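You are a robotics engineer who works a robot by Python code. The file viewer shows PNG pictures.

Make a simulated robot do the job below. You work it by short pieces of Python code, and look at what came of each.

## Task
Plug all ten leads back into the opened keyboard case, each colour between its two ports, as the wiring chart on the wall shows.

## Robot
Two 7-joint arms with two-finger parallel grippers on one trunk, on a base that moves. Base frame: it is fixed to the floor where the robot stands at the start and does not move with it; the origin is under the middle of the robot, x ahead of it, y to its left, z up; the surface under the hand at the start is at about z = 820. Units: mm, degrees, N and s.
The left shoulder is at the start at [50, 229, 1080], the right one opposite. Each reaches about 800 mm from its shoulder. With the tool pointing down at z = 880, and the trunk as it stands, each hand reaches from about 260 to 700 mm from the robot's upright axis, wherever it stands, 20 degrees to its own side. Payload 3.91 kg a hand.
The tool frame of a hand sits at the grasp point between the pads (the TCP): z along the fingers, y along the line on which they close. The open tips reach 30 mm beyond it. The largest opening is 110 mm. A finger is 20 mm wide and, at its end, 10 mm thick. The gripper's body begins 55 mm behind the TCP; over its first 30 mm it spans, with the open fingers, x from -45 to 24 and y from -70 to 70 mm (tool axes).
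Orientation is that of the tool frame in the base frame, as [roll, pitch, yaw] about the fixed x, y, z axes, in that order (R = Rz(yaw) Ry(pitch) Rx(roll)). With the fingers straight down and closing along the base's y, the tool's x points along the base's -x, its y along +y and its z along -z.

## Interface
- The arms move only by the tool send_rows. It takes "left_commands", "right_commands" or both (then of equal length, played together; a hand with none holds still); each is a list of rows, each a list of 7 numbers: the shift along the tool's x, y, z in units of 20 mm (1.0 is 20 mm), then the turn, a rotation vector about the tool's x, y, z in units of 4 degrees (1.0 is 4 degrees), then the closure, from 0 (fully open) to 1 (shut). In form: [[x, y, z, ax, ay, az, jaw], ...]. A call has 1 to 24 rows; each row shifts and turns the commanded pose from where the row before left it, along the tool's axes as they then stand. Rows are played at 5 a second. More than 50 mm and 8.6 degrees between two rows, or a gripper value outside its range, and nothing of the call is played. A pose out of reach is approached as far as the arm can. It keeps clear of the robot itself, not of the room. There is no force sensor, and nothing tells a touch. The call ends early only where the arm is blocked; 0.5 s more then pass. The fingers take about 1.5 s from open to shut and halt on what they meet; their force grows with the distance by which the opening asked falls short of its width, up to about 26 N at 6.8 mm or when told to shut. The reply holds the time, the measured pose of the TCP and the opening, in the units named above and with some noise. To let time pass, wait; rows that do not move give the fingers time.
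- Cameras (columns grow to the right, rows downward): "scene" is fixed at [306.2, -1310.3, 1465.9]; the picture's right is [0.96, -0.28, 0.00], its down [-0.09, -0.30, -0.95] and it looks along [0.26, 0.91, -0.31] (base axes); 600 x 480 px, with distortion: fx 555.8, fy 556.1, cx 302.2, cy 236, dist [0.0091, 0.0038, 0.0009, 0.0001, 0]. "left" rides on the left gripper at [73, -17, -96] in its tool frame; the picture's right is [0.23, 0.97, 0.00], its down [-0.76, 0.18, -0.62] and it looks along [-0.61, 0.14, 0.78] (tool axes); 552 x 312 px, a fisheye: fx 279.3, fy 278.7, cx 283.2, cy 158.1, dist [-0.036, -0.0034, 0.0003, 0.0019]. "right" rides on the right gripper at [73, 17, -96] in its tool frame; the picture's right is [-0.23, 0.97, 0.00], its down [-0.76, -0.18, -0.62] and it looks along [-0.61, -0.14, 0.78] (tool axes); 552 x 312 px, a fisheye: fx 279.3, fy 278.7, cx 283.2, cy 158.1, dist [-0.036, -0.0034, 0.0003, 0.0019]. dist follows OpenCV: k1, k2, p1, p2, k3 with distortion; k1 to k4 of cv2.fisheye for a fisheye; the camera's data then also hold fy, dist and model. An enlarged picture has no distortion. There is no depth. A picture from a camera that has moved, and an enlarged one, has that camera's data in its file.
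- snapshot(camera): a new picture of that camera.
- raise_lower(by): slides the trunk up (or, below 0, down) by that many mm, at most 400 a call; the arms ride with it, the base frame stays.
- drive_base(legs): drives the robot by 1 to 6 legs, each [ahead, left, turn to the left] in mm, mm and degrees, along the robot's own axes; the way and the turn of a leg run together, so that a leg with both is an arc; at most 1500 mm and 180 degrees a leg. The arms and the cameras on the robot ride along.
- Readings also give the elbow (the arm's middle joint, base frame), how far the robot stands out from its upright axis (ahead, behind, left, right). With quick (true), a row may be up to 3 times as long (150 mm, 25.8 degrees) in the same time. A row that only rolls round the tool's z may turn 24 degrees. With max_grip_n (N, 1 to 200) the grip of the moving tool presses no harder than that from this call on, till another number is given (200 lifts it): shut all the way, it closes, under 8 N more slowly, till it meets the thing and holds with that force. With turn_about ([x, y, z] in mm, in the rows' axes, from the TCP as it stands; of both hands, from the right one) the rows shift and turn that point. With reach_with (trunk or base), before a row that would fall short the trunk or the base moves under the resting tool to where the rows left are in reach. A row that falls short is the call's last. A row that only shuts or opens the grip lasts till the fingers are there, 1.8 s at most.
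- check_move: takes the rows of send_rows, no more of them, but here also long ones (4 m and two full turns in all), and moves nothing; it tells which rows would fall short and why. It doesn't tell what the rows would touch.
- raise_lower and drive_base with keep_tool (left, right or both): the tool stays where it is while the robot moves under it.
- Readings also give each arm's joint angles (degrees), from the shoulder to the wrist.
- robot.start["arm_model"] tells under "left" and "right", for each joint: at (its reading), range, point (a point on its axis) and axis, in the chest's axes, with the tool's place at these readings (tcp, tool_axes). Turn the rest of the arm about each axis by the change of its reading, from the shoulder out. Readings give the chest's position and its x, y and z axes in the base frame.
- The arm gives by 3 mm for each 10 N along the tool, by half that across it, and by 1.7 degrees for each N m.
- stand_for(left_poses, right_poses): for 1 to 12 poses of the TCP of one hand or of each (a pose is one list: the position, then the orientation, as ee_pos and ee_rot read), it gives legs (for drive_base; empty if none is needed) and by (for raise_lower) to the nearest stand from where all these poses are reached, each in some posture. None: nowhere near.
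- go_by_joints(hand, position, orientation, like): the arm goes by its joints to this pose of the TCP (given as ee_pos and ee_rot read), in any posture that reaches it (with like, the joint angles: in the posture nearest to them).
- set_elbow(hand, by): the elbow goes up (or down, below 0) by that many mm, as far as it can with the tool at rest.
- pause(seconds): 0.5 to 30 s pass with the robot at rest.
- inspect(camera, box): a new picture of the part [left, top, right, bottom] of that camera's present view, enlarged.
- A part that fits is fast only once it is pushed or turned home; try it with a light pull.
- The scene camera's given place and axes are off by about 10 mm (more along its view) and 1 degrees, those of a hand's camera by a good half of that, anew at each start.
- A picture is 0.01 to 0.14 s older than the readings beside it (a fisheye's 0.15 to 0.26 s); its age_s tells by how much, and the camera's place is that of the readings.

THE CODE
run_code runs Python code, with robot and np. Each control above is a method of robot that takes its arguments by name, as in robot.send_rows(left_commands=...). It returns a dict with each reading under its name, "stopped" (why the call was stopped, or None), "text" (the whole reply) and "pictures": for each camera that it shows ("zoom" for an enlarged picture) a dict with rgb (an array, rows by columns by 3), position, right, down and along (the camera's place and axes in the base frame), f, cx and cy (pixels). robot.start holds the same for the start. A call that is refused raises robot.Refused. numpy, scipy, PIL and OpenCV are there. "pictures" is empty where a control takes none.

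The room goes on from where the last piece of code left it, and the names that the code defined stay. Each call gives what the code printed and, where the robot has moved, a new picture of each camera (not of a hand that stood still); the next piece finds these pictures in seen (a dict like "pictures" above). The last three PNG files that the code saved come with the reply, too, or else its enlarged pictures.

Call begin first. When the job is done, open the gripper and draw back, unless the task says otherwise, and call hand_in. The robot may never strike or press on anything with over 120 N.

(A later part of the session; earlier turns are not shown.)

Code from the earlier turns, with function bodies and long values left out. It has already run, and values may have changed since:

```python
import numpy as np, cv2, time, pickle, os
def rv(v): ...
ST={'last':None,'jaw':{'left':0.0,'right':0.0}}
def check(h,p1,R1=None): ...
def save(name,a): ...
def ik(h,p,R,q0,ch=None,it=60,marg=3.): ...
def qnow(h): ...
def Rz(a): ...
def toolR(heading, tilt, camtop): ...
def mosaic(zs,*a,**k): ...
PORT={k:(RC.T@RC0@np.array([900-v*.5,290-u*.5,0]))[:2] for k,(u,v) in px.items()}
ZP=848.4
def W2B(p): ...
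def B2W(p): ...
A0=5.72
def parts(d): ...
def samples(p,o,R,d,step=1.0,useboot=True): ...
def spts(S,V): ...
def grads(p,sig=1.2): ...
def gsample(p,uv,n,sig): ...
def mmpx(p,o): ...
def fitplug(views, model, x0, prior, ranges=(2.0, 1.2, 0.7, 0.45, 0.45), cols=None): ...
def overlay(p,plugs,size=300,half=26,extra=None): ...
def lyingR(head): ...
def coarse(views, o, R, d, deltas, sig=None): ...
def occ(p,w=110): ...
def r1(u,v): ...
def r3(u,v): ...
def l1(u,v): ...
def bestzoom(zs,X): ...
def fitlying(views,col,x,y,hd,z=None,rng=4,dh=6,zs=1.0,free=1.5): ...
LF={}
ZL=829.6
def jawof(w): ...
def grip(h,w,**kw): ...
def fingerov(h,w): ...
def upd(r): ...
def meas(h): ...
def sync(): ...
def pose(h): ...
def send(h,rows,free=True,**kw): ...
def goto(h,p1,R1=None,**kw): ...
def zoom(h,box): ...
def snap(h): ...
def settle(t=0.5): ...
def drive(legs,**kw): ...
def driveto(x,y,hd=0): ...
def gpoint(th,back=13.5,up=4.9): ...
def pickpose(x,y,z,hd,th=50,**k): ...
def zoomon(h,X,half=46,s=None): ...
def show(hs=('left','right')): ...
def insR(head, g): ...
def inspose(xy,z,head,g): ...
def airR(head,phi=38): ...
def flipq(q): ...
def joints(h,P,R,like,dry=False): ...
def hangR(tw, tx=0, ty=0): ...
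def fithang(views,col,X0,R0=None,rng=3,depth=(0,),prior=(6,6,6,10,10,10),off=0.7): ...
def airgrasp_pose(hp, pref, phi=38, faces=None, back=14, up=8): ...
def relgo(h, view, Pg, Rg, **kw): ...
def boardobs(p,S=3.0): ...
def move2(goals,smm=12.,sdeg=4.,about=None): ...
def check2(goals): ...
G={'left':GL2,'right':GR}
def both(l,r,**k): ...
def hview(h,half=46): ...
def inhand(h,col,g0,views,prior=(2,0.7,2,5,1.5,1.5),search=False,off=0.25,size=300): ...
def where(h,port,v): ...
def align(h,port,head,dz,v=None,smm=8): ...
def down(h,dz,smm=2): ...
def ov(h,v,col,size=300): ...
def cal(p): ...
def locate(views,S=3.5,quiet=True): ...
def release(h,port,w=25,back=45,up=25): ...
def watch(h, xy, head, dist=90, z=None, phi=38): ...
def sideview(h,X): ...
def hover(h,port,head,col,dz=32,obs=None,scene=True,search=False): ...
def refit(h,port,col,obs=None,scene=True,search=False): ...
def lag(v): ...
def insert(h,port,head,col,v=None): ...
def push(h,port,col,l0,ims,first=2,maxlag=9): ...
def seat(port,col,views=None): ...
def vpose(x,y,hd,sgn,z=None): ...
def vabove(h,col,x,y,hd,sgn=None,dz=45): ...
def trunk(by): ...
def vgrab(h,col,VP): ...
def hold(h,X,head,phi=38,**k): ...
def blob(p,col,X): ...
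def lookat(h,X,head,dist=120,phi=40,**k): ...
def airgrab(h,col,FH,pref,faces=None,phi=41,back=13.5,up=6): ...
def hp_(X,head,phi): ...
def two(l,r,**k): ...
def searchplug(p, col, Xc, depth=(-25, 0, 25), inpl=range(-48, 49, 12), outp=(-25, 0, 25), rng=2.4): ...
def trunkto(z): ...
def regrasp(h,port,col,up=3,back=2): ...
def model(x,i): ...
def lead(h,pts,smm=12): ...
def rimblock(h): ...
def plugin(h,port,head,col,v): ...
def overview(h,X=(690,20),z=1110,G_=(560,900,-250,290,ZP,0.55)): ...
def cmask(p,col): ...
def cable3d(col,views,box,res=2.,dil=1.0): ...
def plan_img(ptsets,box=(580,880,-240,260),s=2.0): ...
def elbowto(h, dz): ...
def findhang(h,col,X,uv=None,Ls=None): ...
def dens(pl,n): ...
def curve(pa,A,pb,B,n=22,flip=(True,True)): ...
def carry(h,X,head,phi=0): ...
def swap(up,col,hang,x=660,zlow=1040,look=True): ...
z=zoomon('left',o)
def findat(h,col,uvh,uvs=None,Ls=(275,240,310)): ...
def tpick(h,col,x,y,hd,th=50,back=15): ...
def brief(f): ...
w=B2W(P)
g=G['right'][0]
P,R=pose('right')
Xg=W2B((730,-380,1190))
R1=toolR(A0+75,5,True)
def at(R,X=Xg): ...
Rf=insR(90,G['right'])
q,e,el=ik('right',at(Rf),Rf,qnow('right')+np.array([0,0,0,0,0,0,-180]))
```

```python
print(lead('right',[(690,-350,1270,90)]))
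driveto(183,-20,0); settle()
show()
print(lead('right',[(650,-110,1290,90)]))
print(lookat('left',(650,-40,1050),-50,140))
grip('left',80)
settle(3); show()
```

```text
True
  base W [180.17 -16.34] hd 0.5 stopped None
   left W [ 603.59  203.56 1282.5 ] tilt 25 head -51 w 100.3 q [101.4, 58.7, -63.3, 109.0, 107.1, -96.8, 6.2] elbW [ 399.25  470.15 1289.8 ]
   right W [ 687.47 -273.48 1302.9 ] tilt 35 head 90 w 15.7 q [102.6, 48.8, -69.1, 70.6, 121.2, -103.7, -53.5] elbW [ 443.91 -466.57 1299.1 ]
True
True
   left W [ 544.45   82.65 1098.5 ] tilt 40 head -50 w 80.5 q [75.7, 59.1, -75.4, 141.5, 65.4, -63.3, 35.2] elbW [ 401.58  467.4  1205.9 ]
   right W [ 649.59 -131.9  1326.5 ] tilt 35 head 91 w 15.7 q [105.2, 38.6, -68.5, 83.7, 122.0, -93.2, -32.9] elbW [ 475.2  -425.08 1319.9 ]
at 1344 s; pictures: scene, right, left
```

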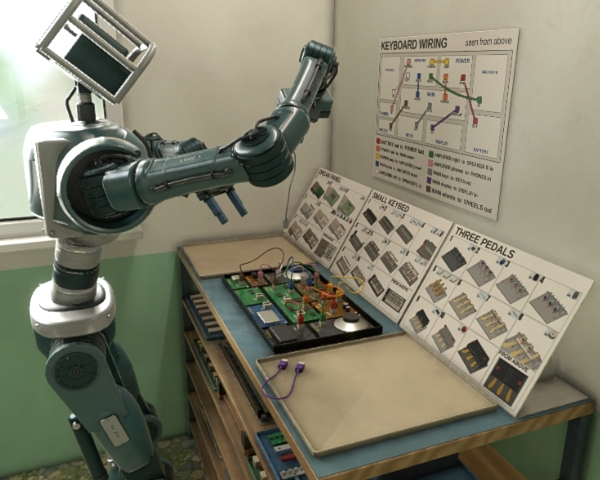

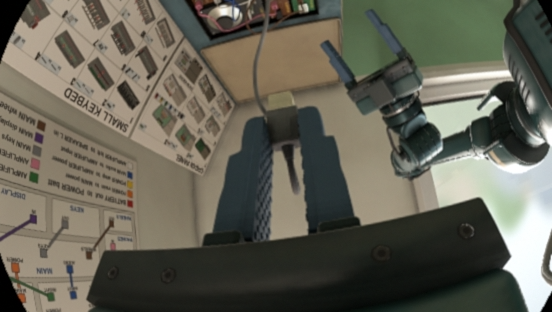

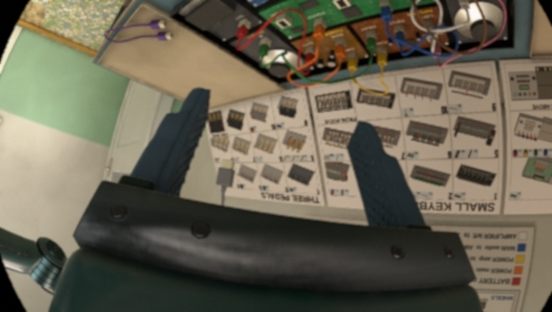

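```python
FH=findat('left','grey',(226,174),(286,224))
print(B2W(FH[0][0]))
save('a',mosaic(FH[2]) if isinstance(FH[2],list) else FH[2])
z=zoomon('scene',FH[0][0],half=60); save('b',z['rgb'])
```

```text
tri [ 643.78  -82.18 1090.96] [1.66, 1.66]
  hang [ 641.35  -79.59 1084.14] axis [ 0.01 -0.03 -1.  ] twist 56.3 [(119, 0.94)] sd [0.71 0.75 0.14 0.6  0.59 1.11]
[[ 0.55  0.83  0.01]
 [ 0.83 -0.55 -0.03]
 [-0.02  0.02 -1.  ]]
[ 641.35  -79.59 1084.14]
Traceback (most recent call last):
  File "code136", line 3, in <module>
    save('a',mosaic(FH[2]) if isinstance(FH[2],list) else FH[2])
             ~~~~~~^^^^^^^
TypeError: ortho() missing 6 required positional arguments: 'x0', 'x1', 'y0', 'y1', 'z', and 'res'
at 1344 s; pictures: 2666_zoom.png
```

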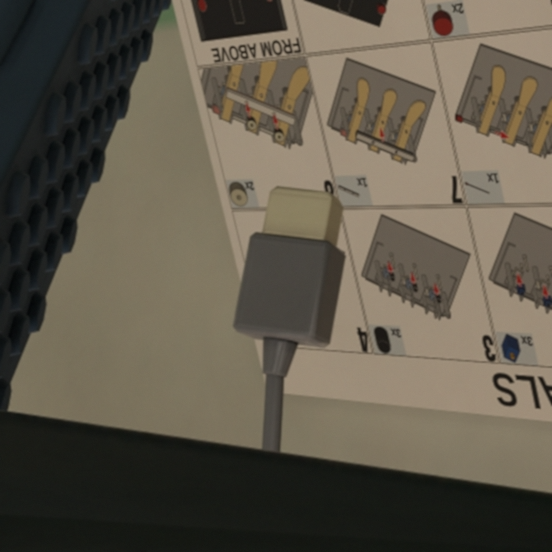

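```python
def strip(ims,n=4,sz=300):
    ims=[cv2.resize(np.asarray(i),(sz,sz)) for i in ims]
    while len(ims)%n and len(ims)>n: ims.append(np.zeros_like(ims[0]))
    return np.vstack([np.hstack(ims[i:i+n]) for i in range(0,len(ims),n)])
print(lead('right',[(660,-80,1300,55),(665,-55,1305,15)],smm=8))
print(lookat('left',(692,-45,1090),-25,125))
settle(4); show()
```

```text
True
True
   left W [ 559.97   17.88 1134.2 ] tilt 40 head -25 w 80.5 q [83.7, 31.9, -76.4, 136.7, 54.7, -91.4, 74.8] elbW [ 498.27  361.14 1222.2 ]
   right W [ 646.54  -62.05 1339.  ] tilt 35 head 16 w 15.7 q [124.9, 27.2, -85.5, 99.2, 94.3, -86.4, 59.8] elbW [ 465.03 -368.08 1409.8 ]
at 1354 s; pictures: scene, right, left
```

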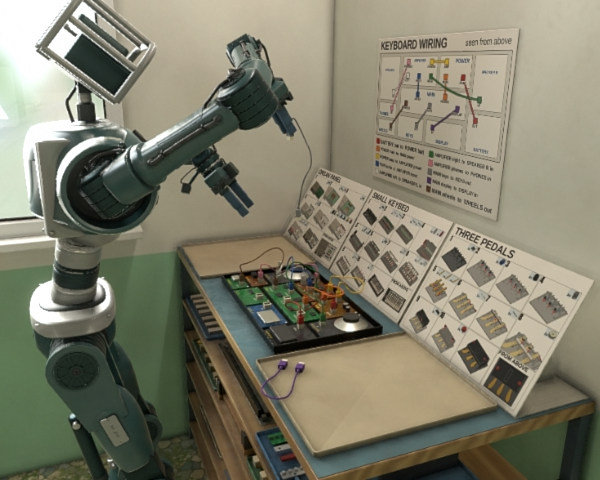

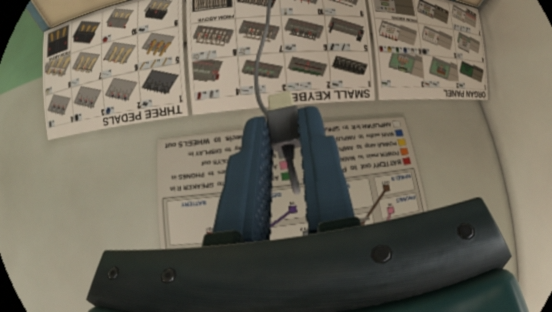

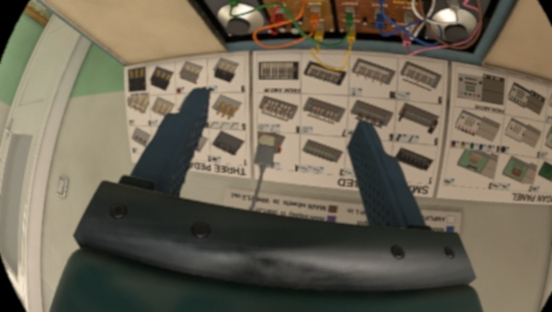

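```python
settle(2)
FH=findat('left','grey',(265,151),None,Ls=(240,270,215))
print(B2W(FH[0][0]))
z=zoomon('scene',FH[0][0],half=60); save('a',strip(FH[2]+[z['rgb']],sz=400))
```

```text
hang [ 660.97  -29.18 1103.69] axis [-0.31  0.1  -0.94] twist 179.1 [(128, 0.62)] sd [0.95 0.25 0.25 0.42 0.72 0.67]
  hang [ 691.91  -40.87 1097.56] axis [ 0.01 -0.01 -1.  ] twist 56.0 [(121, 0.88)] sd [0.91 0.24 0.22 0.35 0.87 0.87]
[[ 0.56  0.83  0.01]
 [ 0.83 -0.56 -0.01]
 [-0.01  0.02 -1.  ]]
[ 691.91  -40.87 1097.56]
at 1356 s; pictures: scene, a.png
```

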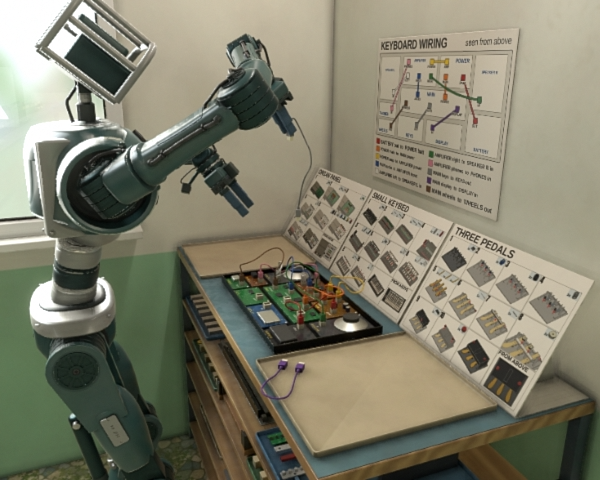

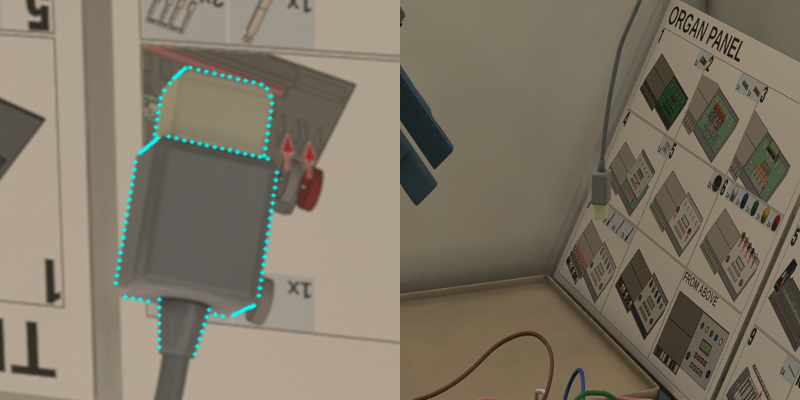

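```python
hp=FH[0]
for X in [(692,-41,1097),(650,-100,1080),(620,-130,1070),(620,-60,1070),(600,-100,1050)]:
    for pref in (-124,56):
        P,R,n,k=airgrasp_pose((W2B(X),hp[1]),pref,phi=41,faces=0,back=15.5,up=6)
        out=[]
        for PP in (P-50*n,P):
            q,e,el=ik('left',PP,R,qnow('left')+np.array([0,0,0,0,0,0,(pref+25)*1.0]))
            out.append((np.round(q),round(e,1)))
        print(X,pref,out)
```

```text
(692, -41, 1097) -124 [(array([ 84.,  12., -69.,  46., 114., -99., -86.]), np.float64(0.2)), (array([ 82.,  12., -68.,  56., 113., -94., -78.]), np.float64(0.0))]
(692, -41, 1097) 56 [(array([ 102.,  -20.,  -99.,   62.,   76., -112.,  132.]), np.float64(0.1)), (array([ 100.,  -12.,  -98.,   67.,   71., -112.,  129.]), np.float64(0.0))]
(650, -100, 1080) -124 [(array([ 80.,  12., -68.,  60., 112., -91., -75.]), np.float64(0.2)), (array([ 78.,   9., -68.,  66., 109., -88., -68.]), np.float64(0.1))]
(650, -100, 1080) 56 [(array([  97.,  -20.,  -93.,   71.,   72., -112.,  140.]), np.float64(38.0)), (array([  98.,  -20.,  -98.,   65.,   74., -112.,  136.]), np.float64(10.1))]
(620, -130, 1070) -124 [(array([ 77.,  11., -68.,  68., 110., -87., -69.]), np.float64(0.0)), (array([ 76.,   7., -68.,  71., 107., -84., -63.]), np.float64(0.0))]
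(620, -130, 1070) 56 [(array([  94.,  -20.,  -91.,   76.,   71., -112.,  145.]), np.float64(60.0)), (array([  96.,  -20.,  -95.,   71.,   73., -112.,  141.]), np.float64(29.7))]
(620, -60, 1070) -124 [(array([ 77.,  22., -69.,  75., 113., -89., -72.]), np.float64(0.0)), (array([ 75.,  19., -68.,  80., 111., -86., -65.]), np.float64(0.0))]
(620, -60, 1070) 56 [(array([ 102.,  -20., -100.,   77.,   82., -112.,  148.]), np.float64(10.2)), (array([ 101.,  -15., -101.,   79.,   80., -112.,  145.]), np.float64(0.0))]
(600, -100, 1050) -124 [(array([ 74.,  18., -70.,  78., 110., -85., -68.]), np.float64(0.0)), (array([ 73.,  14., -70.,  81., 107., -82., -61.]), np.float64(0.0))]
(600, -100, 1050) 56 [(array([  95.,  -20.,  -95.,   79.,   76., -112.,  150.]), np.float64(39.5)), (array([  98.,  -20., -100.,   75.,   78., -112.,  147.]), np.float64(9.2))]
at 1356 s; pictures: none, as the robot has not moved
```

```python
print(lead('right',[(660,-90,1300,55),(645,-125,1295,90)],smm=8))
Xh=(637,-97,1089)
for hd,d in ((-60,130),(-95,120),(-124,110)):
    print(lookat('left',Xh,hd,d))
settle(4); show()
```

```text
True
True
True
True
   left W [ 710.61   12.74 1132.7 ] tilt 40 head -124 w 80.5 q [83.8, 15.2, -69.0, 55.5, 113.9, -97.3, -79.8] elbW [ 531.81  277.58 1223.5 ]
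   right W [ 644.49 -143.65 1327.7 ] tilt 35 head 91 w 15.7 q [106.3, 41.1, -69.6, 85.1, 123.6, -93.2, -33.6] elbW [ 469.79 -435.89 1322.9 ]
at 1370 s; pictures: scene, right, left
```

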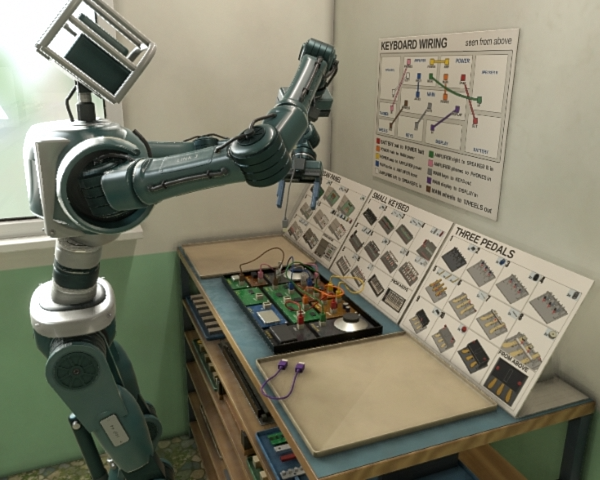

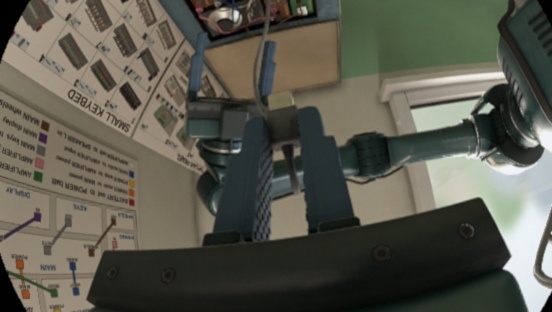

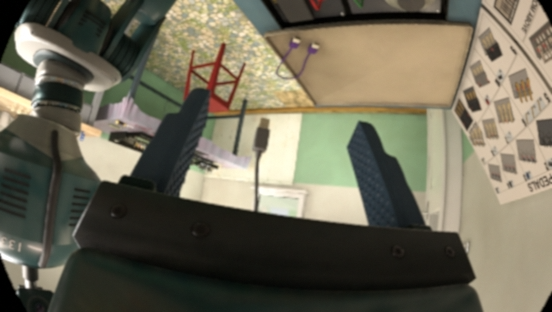

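```python
FH=findat('left','grey',(262,136),None,Ls=(250,225,280))
print(B2W(FH[0][0]))
save('a',strip(FH[2],sz=400))
```

```text
hang [ 640.01  -88.47 1087.52] axis [-0.   -0.02 -1.  ] twist 56.0 [(119, 0.91)] sd [0.52 1.11 0.38 0.97 0.51 0.41]
[[ 0.56  0.83 -0.  ]
 [ 0.83 -0.56 -0.02]
 [-0.02  0.01 -1.  ]]
[ 640.01  -88.47 1087.52]
at 1370 s; pictures: a.png
```

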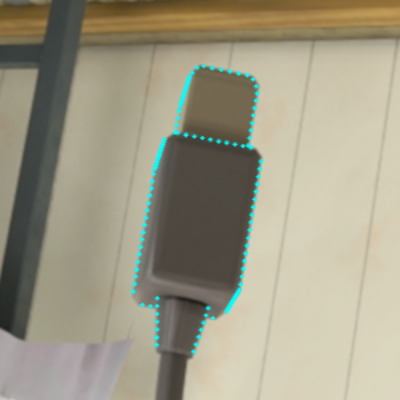

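```python
ok,ims=airgrab('left','grey',FH,-124,faces=0,back=15.5)
print(ok); save('a',strip(ims)); show()
```

```text
heading -124 faces 0
  hang [ 640.06  -88.95 1087.22] axis [ 0.01  0.02 -1.  ] twist 55.6 [(121, 0.97)] sd [0.3  0.7  0.22 0.99 0.49 0.38]
  hang [ 640.07  -88.93 1087.21] axis [ 0.02  0.02 -1.  ] twist 55.6 [(121, 0.97)] sd [0.3  0.7  0.22 0.99 0.49 0.38]
  hang [ 640.31  -88.41 1087.78] axis [ 0.02  0.02 -1.  ] twist 55.5 [(119, 0.95)] sd [0.2  0.5  0.25 0.88 0.42 0.39]
  rest along -0.8 side 1.0 up -1.0 turn [0.02 0.62 0.31]
  width 11.4
  in hand left [ 5.89  0.48 38.02] tilt 40.8 side -0.1 [(51, 0.9)] sd [0.46 0.17 1.13 1.19 0.6  0.63]
True
   left W [ 649.63  -72.31 1120.7 ] tilt 40 head -125 w 11.4 q [80.9, 11.6, -70.9, 70.1, 112.2, -87.2, -65.7] elbW [ 533.32  258.53 1204.  ]
   right W [ 644.49 -143.65 1327.7 ] tilt 35 head 91 w 15.7 q [106.4, 41.0, -69.5, 84.9, 123.6, -93.3, -33.6] elbW [ 469.79 -435.89 1322.9 ]
at 1378 s; pictures: scene, left, a.png
```

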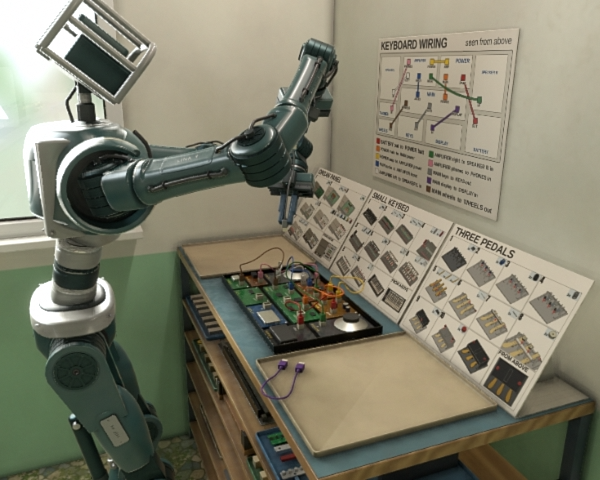

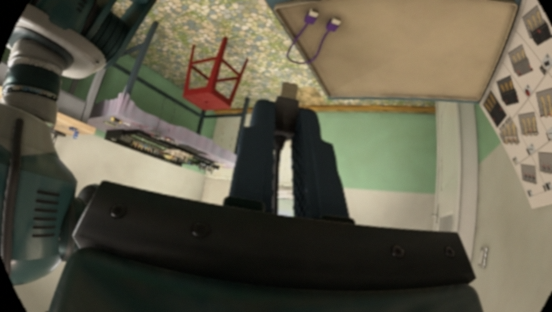

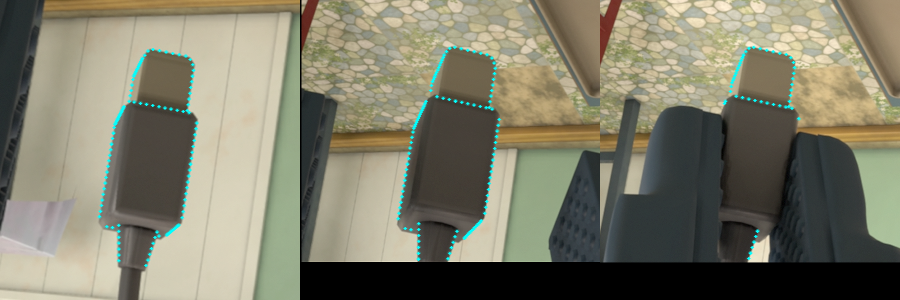

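```python
ok=both((650,-50,1110,-90),(650,-135,1280,90),smm=12)
ok=ok and both((675,-10,1140,-45),(675,-150,1240,90),smm=12)
ok=ok and both((680,23,1160,0),(675,-130,1185,90),smm=12)
print(ok); show()
if ok:
    trunkto(1075); settle(); show()
```

```text
True
   left W [ 659.91   21.33 1191.7 ] tilt 41 head -0 w 11.4 q [96.9, 23.5, -80.8, 113.2, 59.3, -96.8, 84.7] elbW [ 521.31  319.23 1287.3 ]
   right W [ 675.14 -148.73 1219.4 ] tilt 35 head 91 w 15.7 q [94.0, 44.3, -73.1, 89.4, 116.9, -83.5, -41.1] elbW [ 466.74 -449.36 1269.6 ]
  chest z 1074.8 None
   left W [ 660.04   22.63 1015.8 ] tilt 41 head 0 w 11.4 q [97.9, 23.8, -81.8, 113.3, 59.9, -95.8, 85.0] elbW [ 518.04  321.67 1117.5 ]
   right W [ 674.96 -148.51 1043.8 ] tilt 35 head 91 w 15.7 q [94.5, 44.4, -73.9, 89.3, 117.2, -83.2, -41.4] elbW [ 469.43 -447.52 1097.2 ]
at 1389 s; pictures: scene, right, left
```

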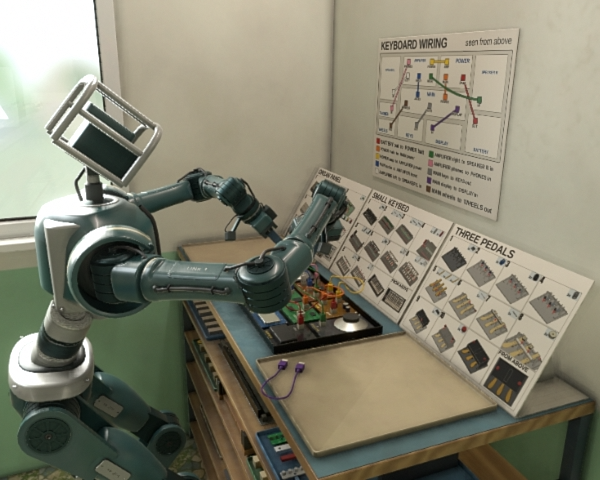

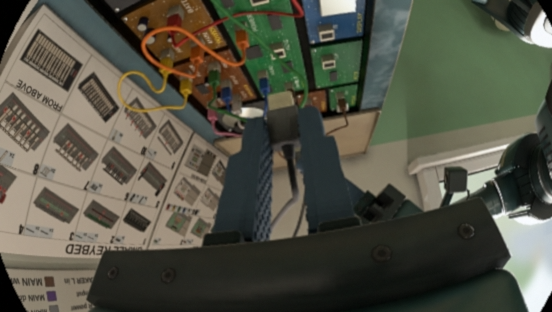

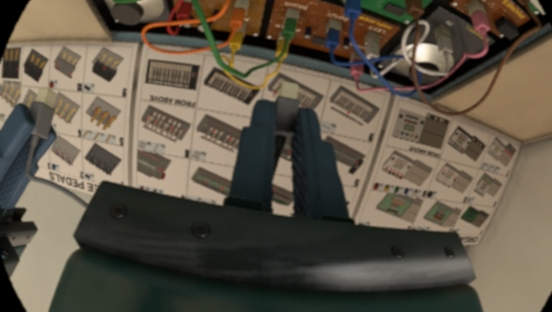

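```python
x,y=PORT['main_keys']
ok=both((x-12,y,930,0),(668,-128,985,90),smm=10)
ok=ok and both((x,y,ZP+33,0),(665,-125,965,90),smm=8)
settle(); show()
if ok:
    v,ims=refit('left','main_keys','grey',obs='right',scene=False,search=True)
    save('a',strip(ims,sz=400))
```

```text
left W [666.46  21.48 913.1 ] tilt 41 head 0 w 11.4 q [86.6, 24.1, -90.9, 113.8, 45.4, -89.0, 90.1] elbW [ 520.53  321.42 1061.2 ]
   right W [ 665.01 -144.5   998.3 ] tilt 35 head 91 w 15.7 q [89.0, 46.6, -75.2, 95.2, 113.7, -77.8, -40.9] elbW [ 461.4  -455.45 1082.1 ]
  locate left n 74 in 69 shift W [-0. -0. -0.] [ 0. -0.  0.] sd [0.06 0.1  0.1 ]
  locate right n 111 in 103 shift W [-0.47  1.31  0.4 ] [-0.04 -0.03  0.01] sd [0.11 0.07 0.13]
  in hand left [ 5.86  0.73 39.86] tilt 45.9 side -1.0 [(55, 0.85), (70, 0.19)] sd [0.15 0.08 0.3  0.92 0.56 0.59]
  left vs main_keys: shoulder [ 1.63 -0.73 31.67] tip [ 0.75 -0.89] lean [-4.92 -0.93] twist 0.0 | cmd-actual [-0.47  0.51 -0.67]
at 1393 s; pictures: scene, right, left, a.png
```

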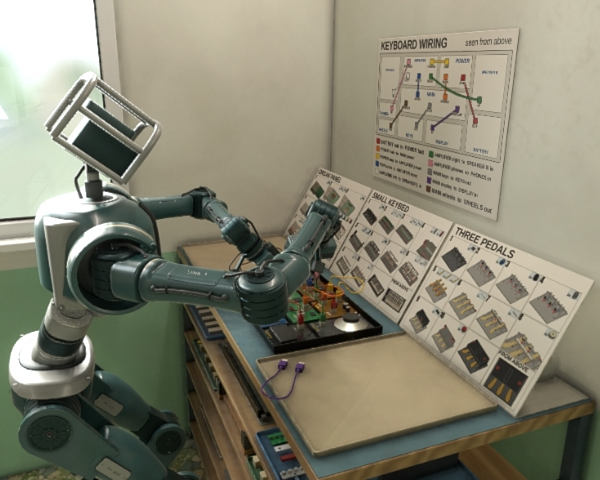

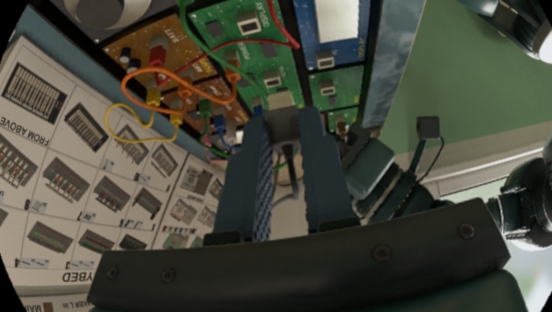

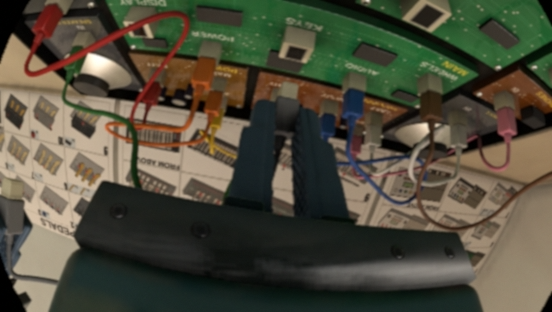

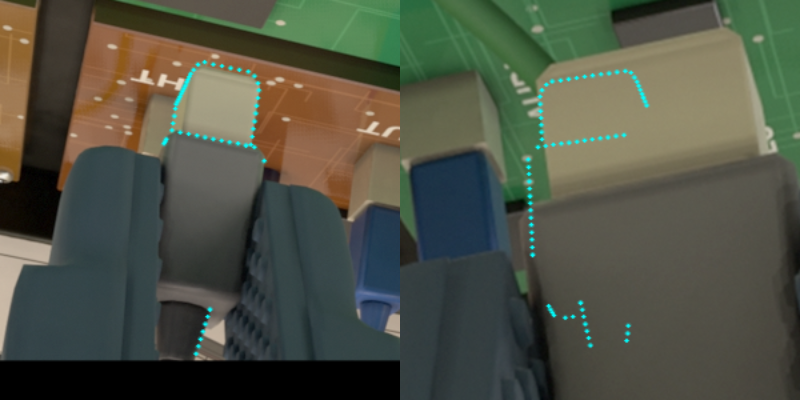

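```python
G['left']=(np.array([5.89,0.48,38.0]), rv([0,-5,0])@G['left'][1])
print(lead('right',[(690,-122,965,62)],smm=8)); settle()
v,ims=refit('left','main_keys','grey',obs='right',scene=False,search=True)
save('a',strip(ims,sz=400))
```

```text
True
  locate left n 74 in 69 shift W [-0.   -0.   -0.01] [ 0. -0. -0.] sd [0.06 0.1  0.1 ]
  locate right n 144 in 138 shift W [-0.05  1.08 -0.97] [ 0.04 -0.01  0.02] sd [0.12 0.07 0.13]
  in hand left [ 6.59  0.34 37.06] tilt 41.5 side -0.6 [(52, 0.98), (61, 0.67)] sd [0.13 0.08 0.28 0.36 0.48 0.51]
  left vs main_keys: shoulder [-0.75 -1.13 33.35] tip [-0.86 -1.22] lean [-0.59 -0.51] twist -0.2 | cmd-actual [-0.48  0.52 -0.7 ]
at 1395 s; pictures: scene, right, a.png
```

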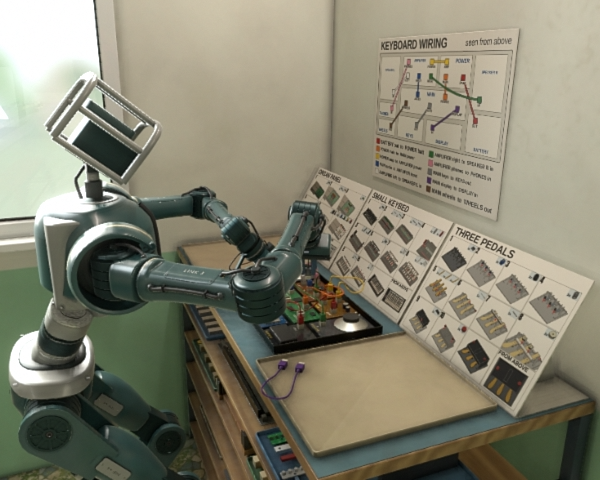

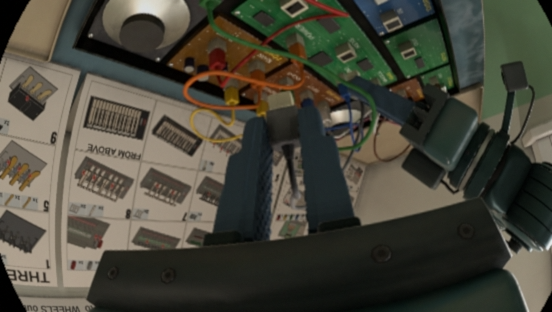

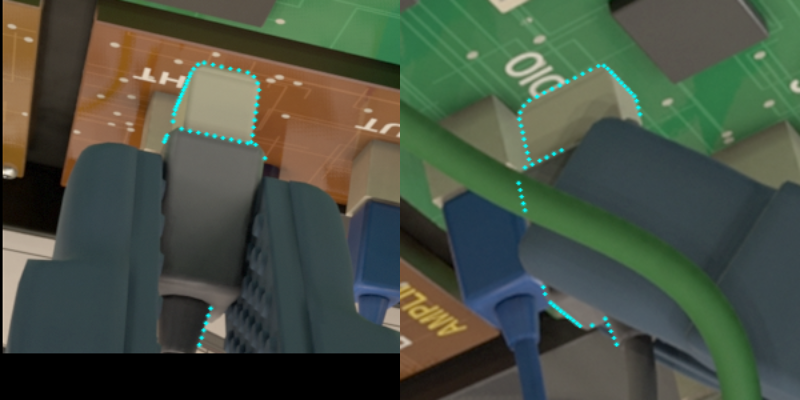

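```python
ok,im=plugin('left','main_keys',0,'grey',v)
print(ok); save('a',strip(im))
```

```text
fingertip below shoulder by -3.0
  left vs main_keys: shoulder [-0.05  0.6  14.4 ] tip [-0.12  0.59] lean [-0.42 -0.09] twist -0.2 | cmd-actual [-0.73 -0.32 -1.25]
  left vs main_keys: shoulder [ 0.06  0.62 13.44] tip [0.1  0.65] lean [0.21 0.19] twist 0.3 | cmd-actual [-0.58 -0.37 -1.61]
  left vs main_keys: shoulder [-0.09 -0.39 12.73] tip [-0.06 -0.4 ] lean [ 0.12 -0.06] twist 0.0 | cmd-actual [-0.45  0.2  -1.3 ]
  left vs main_keys: shoulder [-0.07 -0.13  8.14] tip [-0.02 -0.11] lean [0.29 0.1 ] twist 0.1 | cmd-actual [-0.38  0.07 -3.38]
  left vs main_keys: shoulder [-0.26 -0.07  4.21] tip [-0.11 -0.08] lean [ 0.87 -0.04] twist 0.1 | cmd-actual [ 0.14 -0.09 -8.25]
  left vs main_keys: shoulder [-0.28 -0.04  1.2 ] tip [-0.15 -0.05] lean [ 0.75 -0.05] twist 0.1 | cmd-actual [ 0.09 -0.13 -7.28]
  left vs main_keys: shoulder [-0.28 -0.01  0.09] tip [-0.1  -0.04] lean [ 1.04 -0.16] twist 0.1 | cmd-actual [ 0.25 -0.22 -8.07]
  pull test:
  left vs main_keys: shoulder [-0.16 -0.03  0.09] tip [-0.22 -0.02] lean [-0.32  0.02] twist -0.0 | cmd-actual [-0.63 -0.13  0.43]
True
at 1406 s; pictures: scene, left, a.png
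```

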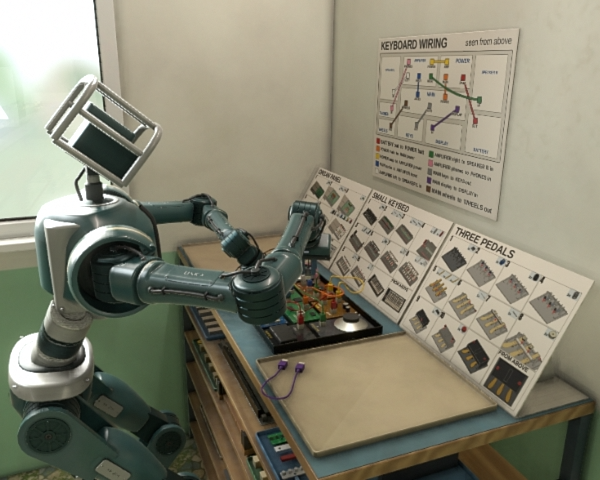

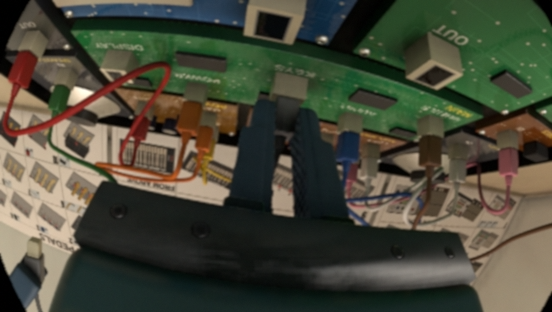

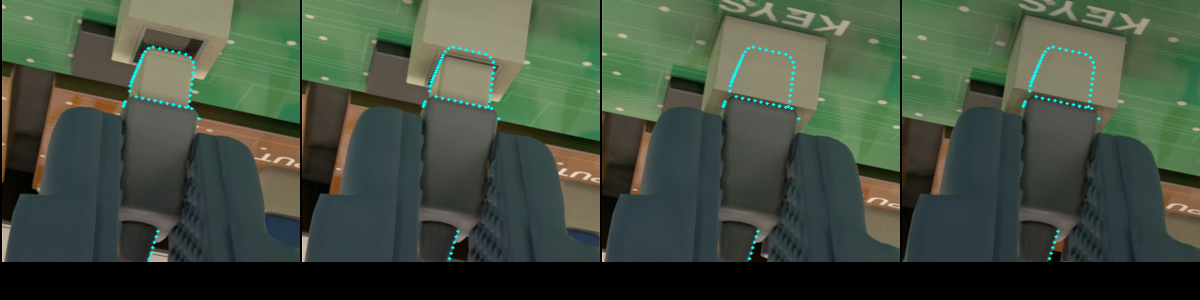

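```python
release('left','main_keys',w=24,back=50,up=35)
P,R=pose('left'); goto('left',P+W2B((-40,60,40)),R,smm=12)
grip('left',70)
watch('left',PORT['keys'],-40,dist=125,z=ZP+60)
settle(); show()
```

```text
left hand would fall short: row 4, 5, 6, 7, 8, 9, 10, 11, 12 (row 4: joint 4 at its end (1 is at the shoulder); short by 8.0 mm and 3.0 degrees; the last pose is in reach with the trunk moved by -100.0 mm; with reach_with the robot looks for a place from which the rows are in reach)
   left W [576.68  82.33 955.3 ] tilt 42 head 1 w 70.0 q [90.1, 35.9, -84.2, 137.8, 53.0, -101.2, 96.2] elbW [ 490.43  379.11 1078.  ]
   right W [ 680.86 -137.75 1000.  ] tilt 35 head 63 w 15.7 q [92.4, 48.9, -78.0, 104.0, 99.3, -68.0, -6.7] elbW [ 452.35 -466.61 1084.7 ]
at 1413 s; pictures: scene, left
```

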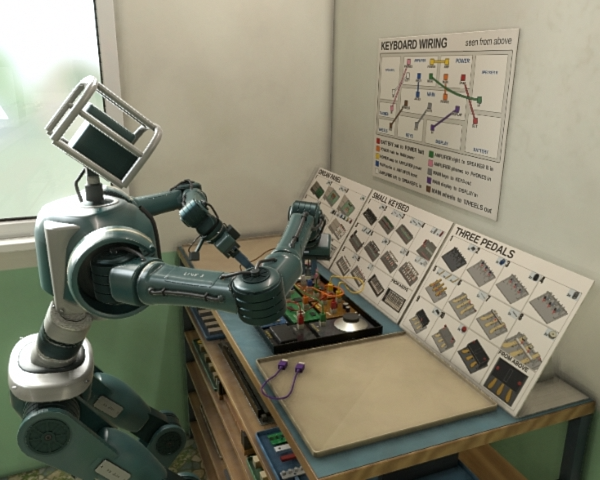

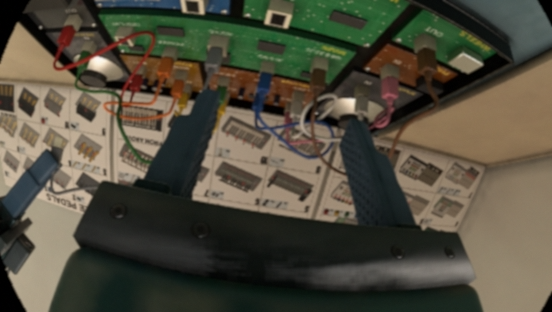

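```python
for hd,dist,z,phi in [(-55,125,ZP+100,28),(-65,130,ZP+110,28),(-75,130,ZP+115,28)]:
    R=airR(hd,phi); P=W2B(np.r_[PORT['keys'],z]-dist*Rz(hd)@[1,0,0.])-R@gpoint(52)
    c=check('left',P,R); print(hd,B2W(P),c[:150])
    if 'every row' in c:
        goto('left',P,R,smm=12); break
settle(); show()
z=zoomon('left',W2B((660,-20,920)),half=150); save('a',z['rgb'])
```

```text
-55 [541.14 185.96 982.64] every row is in reach
   left W [543.13 184.89 983.4 ] tilt 28 head -55 w 70.0 q [90.4, 73.9, -72.9, 133.8, 99.5, -74.5, 6.1] elbW [ 334.46  504.58 1081.9 ]
   right W [ 680.86 -137.75 1000.  ] tilt 35 head 63 w 15.7 q [92.0, 49.0, -78.2, 104.2, 99.0, -67.6, -6.8] elbW [ 448.05 -466.38 1087.5 ]
at 1416 s; pictures: scene, left, a.png
```

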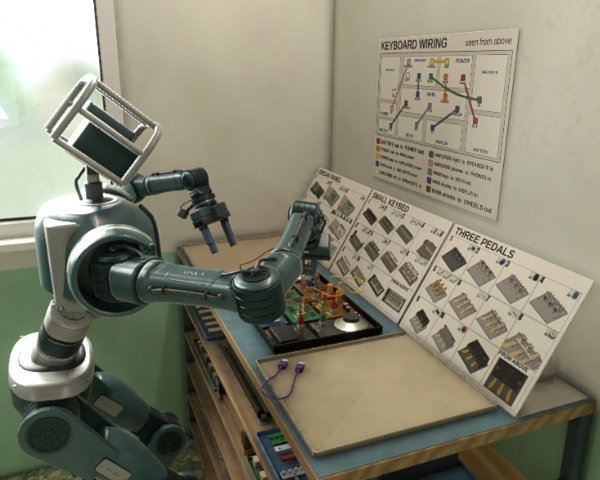

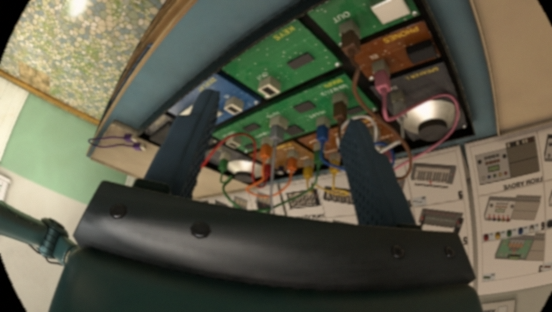

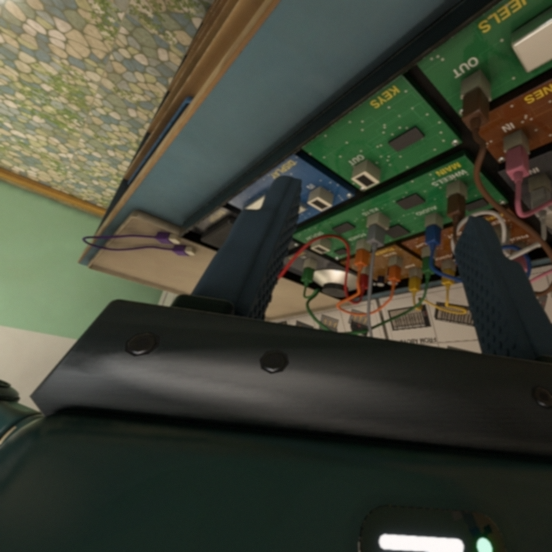

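```python
ok=lead('right',[(630,-90,975,75),(600,-10,975,90),(600,60,965,90),(618,71,925,90)],smm=10)
settle(); show()
```

```text
left W [543.12 184.79 983.4 ] tilt 28 head -55 w 70.0 q [90.3, 73.9, -73.0, 133.8, 99.4, -74.4, 6.2] elbW [ 331.82  506.35 1082.9 ]
   right W [616.29  51.43 959.5 ] tilt 35 head 91 w 15.7 q [87.1, 21.6, -79.9, 97.6, 97.8, -65.2, -15.6] elbW [ 528.92 -339.3  1064.6 ]
at 1424 s; pictures: scene, right
```

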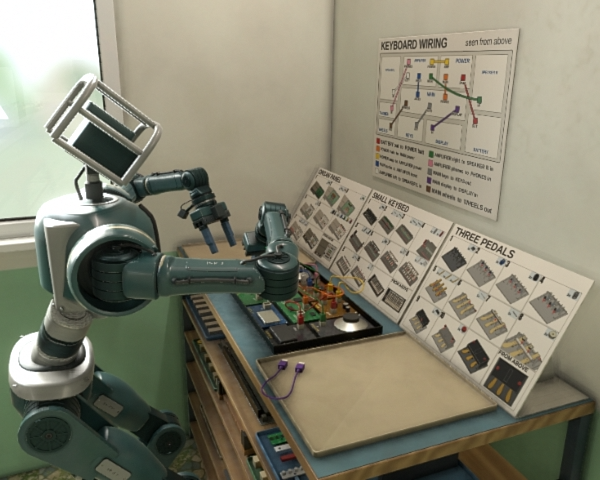

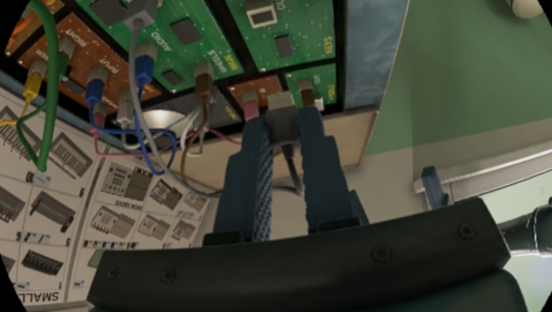

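```python
v,ims=hover('right','keys',90,'grey',obs='left',scene=False,search=True)
save('a',strip(ims,sz=400)); show()
```

```text
locate right n 60 in 55 shift W [-0.   -0.01 -0.01] [ 0. -0.  0.] sd [0.09 0.07 0.11]
  locate left n 106 in 89 shift W [ 1.55 -0.85  1.06] [-0.04 -0.02 -0.01] sd [0.12 0.12 0.14]
  in hand right [ 4.57 -0.08 38.1 ] tilt 34.5 side 0.2 [(63, 0.89), (89, 0.79)] sd [0.13 0.06 0.23 0.45 0.48 0.58]
  right vs keys: shoulder [ 1.16 -1.98 31.87] tip [ 1.07 -1.82] lean [-0.52  0.91] twist 0.1 | cmd-actual [-1.21  1.6   0.12]
   left W [543.03 184.9  983.3 ] tilt 28 head -55 w 70.0 q [90.2, 74.0, -73.1, 133.9, 99.2, -74.2, 6.1] elbW [ 333.74  502.44 1082.6 ]
   right W [622.74  50.58 913.3 ] tilt 35 head 91 w 15.7 q [83.0, 21.9, -83.2, 96.9, 94.5, -61.0, -17.9] elbW [ 523.26 -341.55 1045.8 ]
at 1426 s; pictures: scene, right, a.png
```

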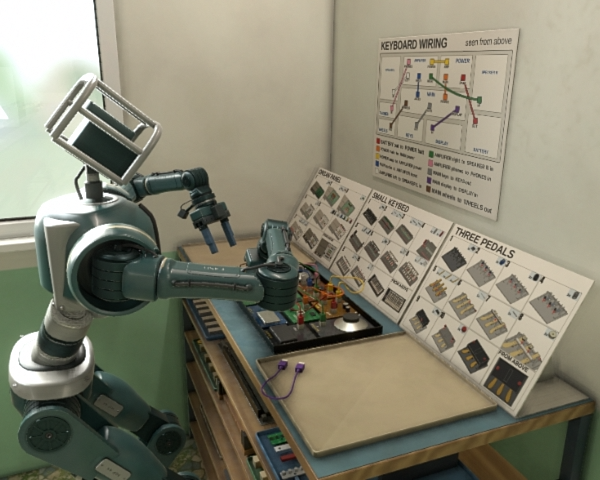

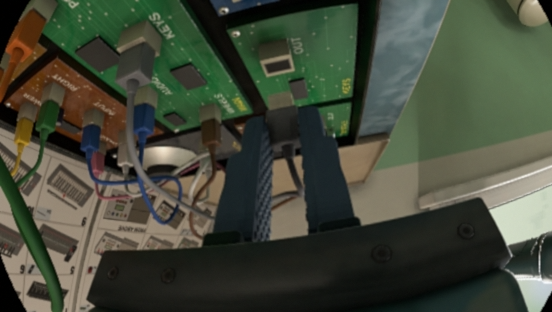

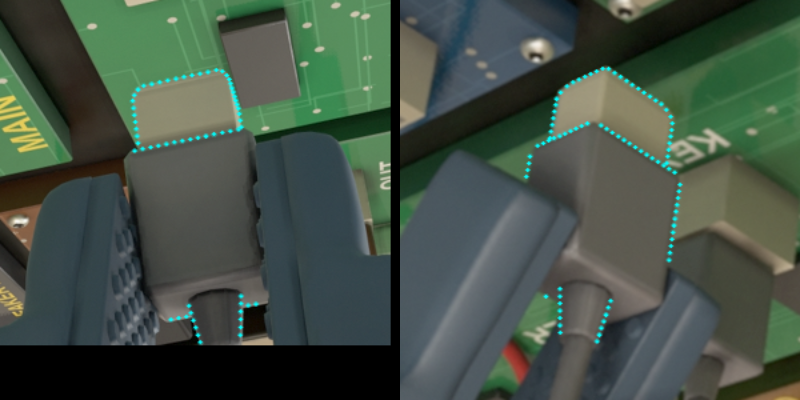

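```python
ok,im=plugin('right','keys',90,'grey',v)
print(ok); save('a',strip(im))
```

```text
fingertip below shoulder by -3.6
  right vs keys: shoulder [-0.09  0.25 14.12] tip [-0.12  0.17] lean [-0.17 -0.4 ] twist 0.1 | cmd-actual [-1.04  0.74 -0.13]
  right vs keys: shoulder [ 0.63 -0.17  8.45] tip [ 0.6  -0.21] lean [-0.13 -0.22] twist 0.1 | cmd-actual [-1.74  1.26 -2.52]
  right vs keys: shoulder [ 0.11 -0.23  4.28] tip [ 0.12 -0.18] lean [0.03 0.27] twist 0.1 | cmd-actual [-1.13  1.61 -7.2 ]
  right vs keys: shoulder [ 0.11 -0.21  1.06] tip [ 0.11 -0.18] lean [-0.03  0.18] twist 0.1 | cmd-actual [-1.16  1.54 -6.01]
  right vs keys: shoulder [ 0.17 -0.22  0.19] tip [ 0.14 -0.16] lean [-0.13  0.31] twist 0.3 | cmd-actual [-1.31  1.62 -7.1 ]
  pull test:
  right vs keys: shoulder [ 0.16 -0.15  0.23] tip [ 0.12 -0.25] lean [-0.23 -0.55] twist 0.1 | cmd-actual [-1.31  1.05  1.77]
True
at 1436 s; pictures: scene, right, a.png
```

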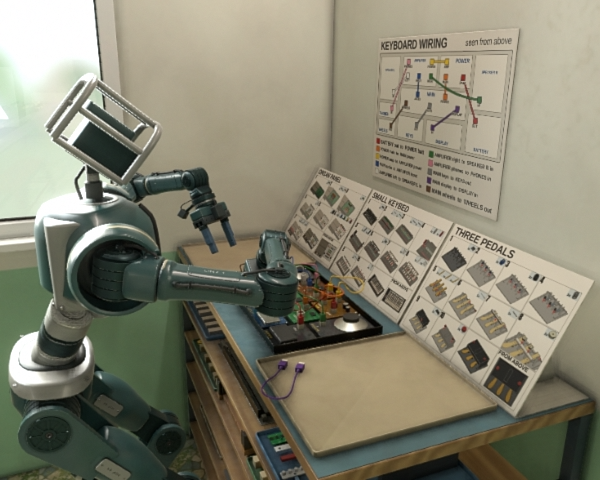

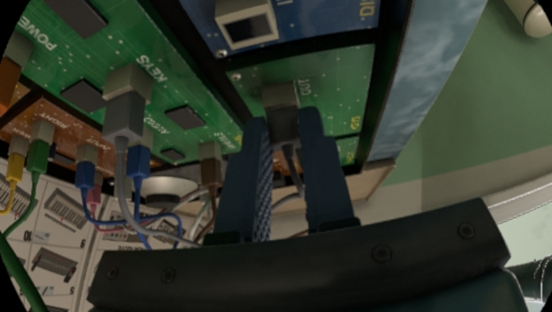

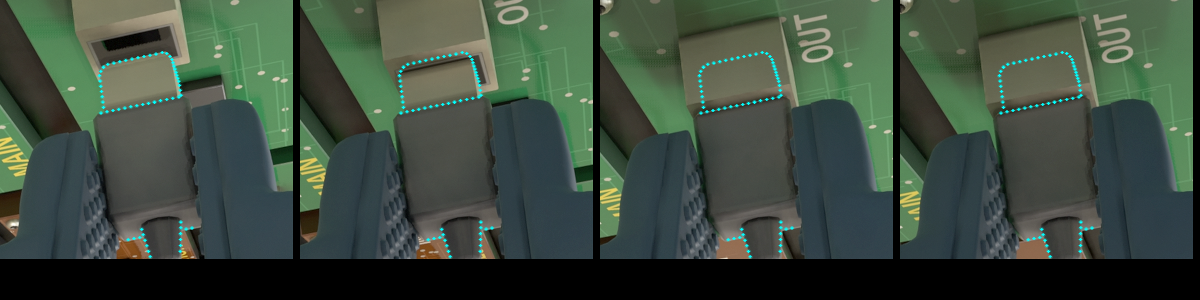

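```python
release('right','keys',w=29,back=45,up=40)
P,R=pose('right'); goto('right',P+W2B((-25,-25,60)),R,smm=12)
grip('right',80)
settle(); show()
z=zoomon('scene',W2B((660,-30,880)),half=150); save('a',z['rgb'])
```

```text
left W [542.67 184.33 983.2 ] tilt 28 head -55 w 70.0 q [90.4, 73.9, -72.9, 133.8, 99.6, -74.5, 6.2] elbW [ 333.66  502.65 1081.7 ]
   right W [597.08 -15.99 982.4 ] tilt 34 head 90 w 80.6 q [89.2, 33.6, -77.3, 108.0, 102.2, -69.0, -16.2] elbW [ 502.86 -400.81 1077.5 ]
at 1443 s; pictures: scene, right, a.png
```

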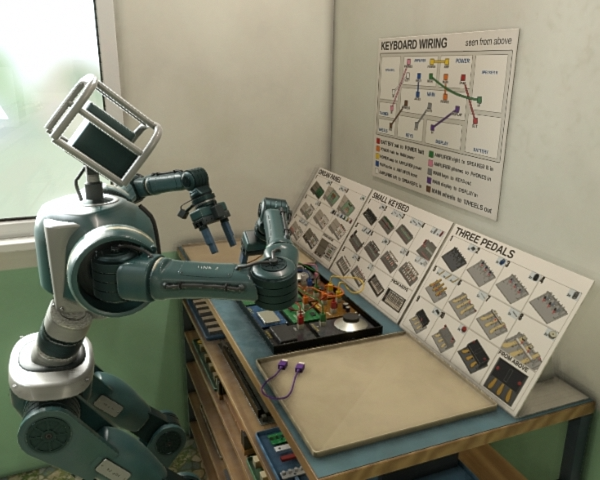

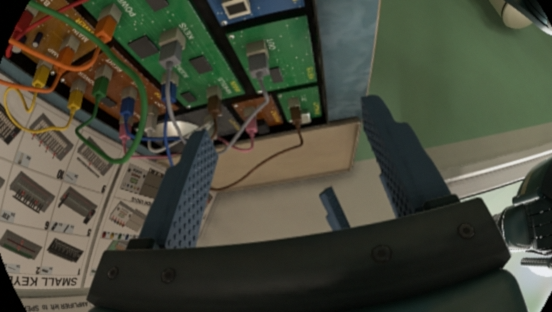

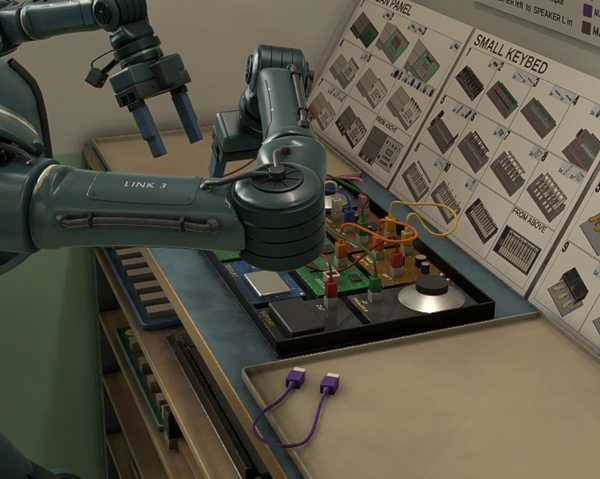

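```python
brief(tpick)
for key in (0,1):
    x,y,hd=LF['purple',key][0],LF['purple',key][1],51
    print(LF['purple',key])
    P,R=pickpose(x,y,ZL,hd,50,back=15)
    for q0 in ([70,41,-72,100,110,-65,150],[50,20,-50,100,110,-65,140],[40,15,-30,100,130,-65,120]):
        for dz in (0,100):
            q,e,el=ik('right',P+[0,0,dz],R,np.array(q0,float)); print(key,dz,np.round(q),round(e,1),np.round(el))
```

```text
== tpick (h, col, x, y, hd, th=50, back=15) 
  
  pickpose + NULL x, y ZL hd, th back ('back',) call6 unpack_sequence ->P, R check + NULL h, P b_list0 (0, 0, 140) list_extend + R call3 ->c print + NULL c call1 pop_top 
  'every row' c contains_op jif_false return_const 
  grip + NULL h 34 call2 pop_top goto + NULL h, P b_list0 (0, 0, 140) list_extend + R 5 ('sdeg',) call4 pop_top check + NULL h, P R call3 ->c print + NULL c call1 pop_top 
  'every row' c contains_op jif_false return_const 
  goto + NULL h, P b_list0 (0, 0, 45) list_extend + R 15 ('smm',) call4 pop_top settle + NULL call0 pop_top zoomon + NULL h W2B + NULL x, y ZL b_list3 call1 call2 ->z fitlying + NULL z b_list1 col, x y, hd 0.7 ('zs',) call6 unpack_sequence ->xx, q ->ims print + NULL '  lying' xx, q call3 pop_top show + NULL h b_list1 call1 pop_top 
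  q 0 [] 1 [] 0.7 bool(<) jif_false False ims b_tuple2 return_value 
  pickpose + NULL xx 0 [] xx 1 [] ZL xx 3 [] th, back ('back',) call6 unpack_sequence ->P, R relgo + NULL h, z P b_list0 (0, 0, 9) list_extend + R 10 ('smm',) call5 pop_top settle + NULL call0 pop_top 
  zoomon + NULL h W2B + NULL xx 0 [] xx 1 [] ZL b_list3 call1 call2 ->z fitlying + NULL z b_list1 col, xx 0 [] xx 1 [] xx 3 [] 0.5 2.4 3 ('zs', 'rng', 'dh') call8 unpack_sequence ->xx, q ->im print + NULL '  lying' xx, q call3 pop_top 
  pickpose + NULL xx 0 [] xx 1 [] ZL xx 3 [] th, back ('back',) call6 unpack_sequence ->P, R relgo + NULL h, z P, R 4 ('smm',) call5 pop_top settle + NULL call0 pop_top grip + NULL h 0 call2 pop_top settle + NULL call0 pop_top print + NULL '  width' ST 'last' [] h '_grip_width' + [] call2 pop_top 
  gpoint + NULL th, back call2 R .T lyingR + NULL xx 3 [] call1 @ b_tuple2 ->g0 cal + NULL snap + NULL h call1 call1 ->s toolpose + NULL s call1 unpack_sequence ->Pt ->Rt 
  inhand + NULL h, col g0 zoomon + NULL h Pt Rt g0 0 [] @ + s ('s',) call3 b_list1 (1, 0.7, 1, 2, 1.5, 1.5) ('prior',) call5 unpack_sequence G h -> ->i2 
  True ims, im + get_iter i swap b_list0 swap get_iter for_iter ->i cv2 .resize + NULL|self i (300, 300) call2 list_append jump_backward end_for pop_top swap ->i i2 + b_tuple2 return_value 
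  swap pop_top 
  swap ->i reraise
[ 596.32 -306.14  830.45   51.1    -1.18   -0.58]
0 0 [ 50.  95. -73. 121. 122. -27. 127.] 0.0 [ 284. -531. 1086.]
0 100 [ 62. 100. -65. 124. 122. -42. 140.] 0.0 [ 261. -532. 1099.]
0 0 [ 13.  98. -39. 121. 132. -23. 119.] 0.2 [ 295. -528. 1110.]
0 100 [ 26. 106. -36. 124. 135. -34. 130.] 0.0 [ 267. -523. 1151.]
0 0 [-37.  75.  24. 121. 104. -42. 138.] 0.0 [ 259. -525. 1008.]
0 100 [-15.  67.  29. 124. 101. -67. 152.] 0.0 [ 273. -511.  964.]
[ 565.78 -280.29  829.82   50.6    -1.87    0.76]
1 0 [ 50.  98. -76. 129. 113. -22. 135.] 0.1 [ 271. -532. 1095.]
1 100 [ 63. 104. -67. 133. 118. -38. 146.] 0.0 [ 242. -531. 1107.]
1 0 [ 16. 101. -46. 129. 126. -16. 125.] 0.0 [ 287. -527. 1125.]
1 100 [ 29. 111. -40. 133. 135. -28. 131.] 0.1 [ 250. -517. 1172.]
1 0 [-42.  70.  29. 129.  95. -44. 145.] 0.0 [ 234. -520.  991.]
1 100 [-21.  64.  35. 133.  98. -68. 158.] 0.0 [ 255. -507.  952.]
at 1443 s; pictures: none, as the robot has not moved
```

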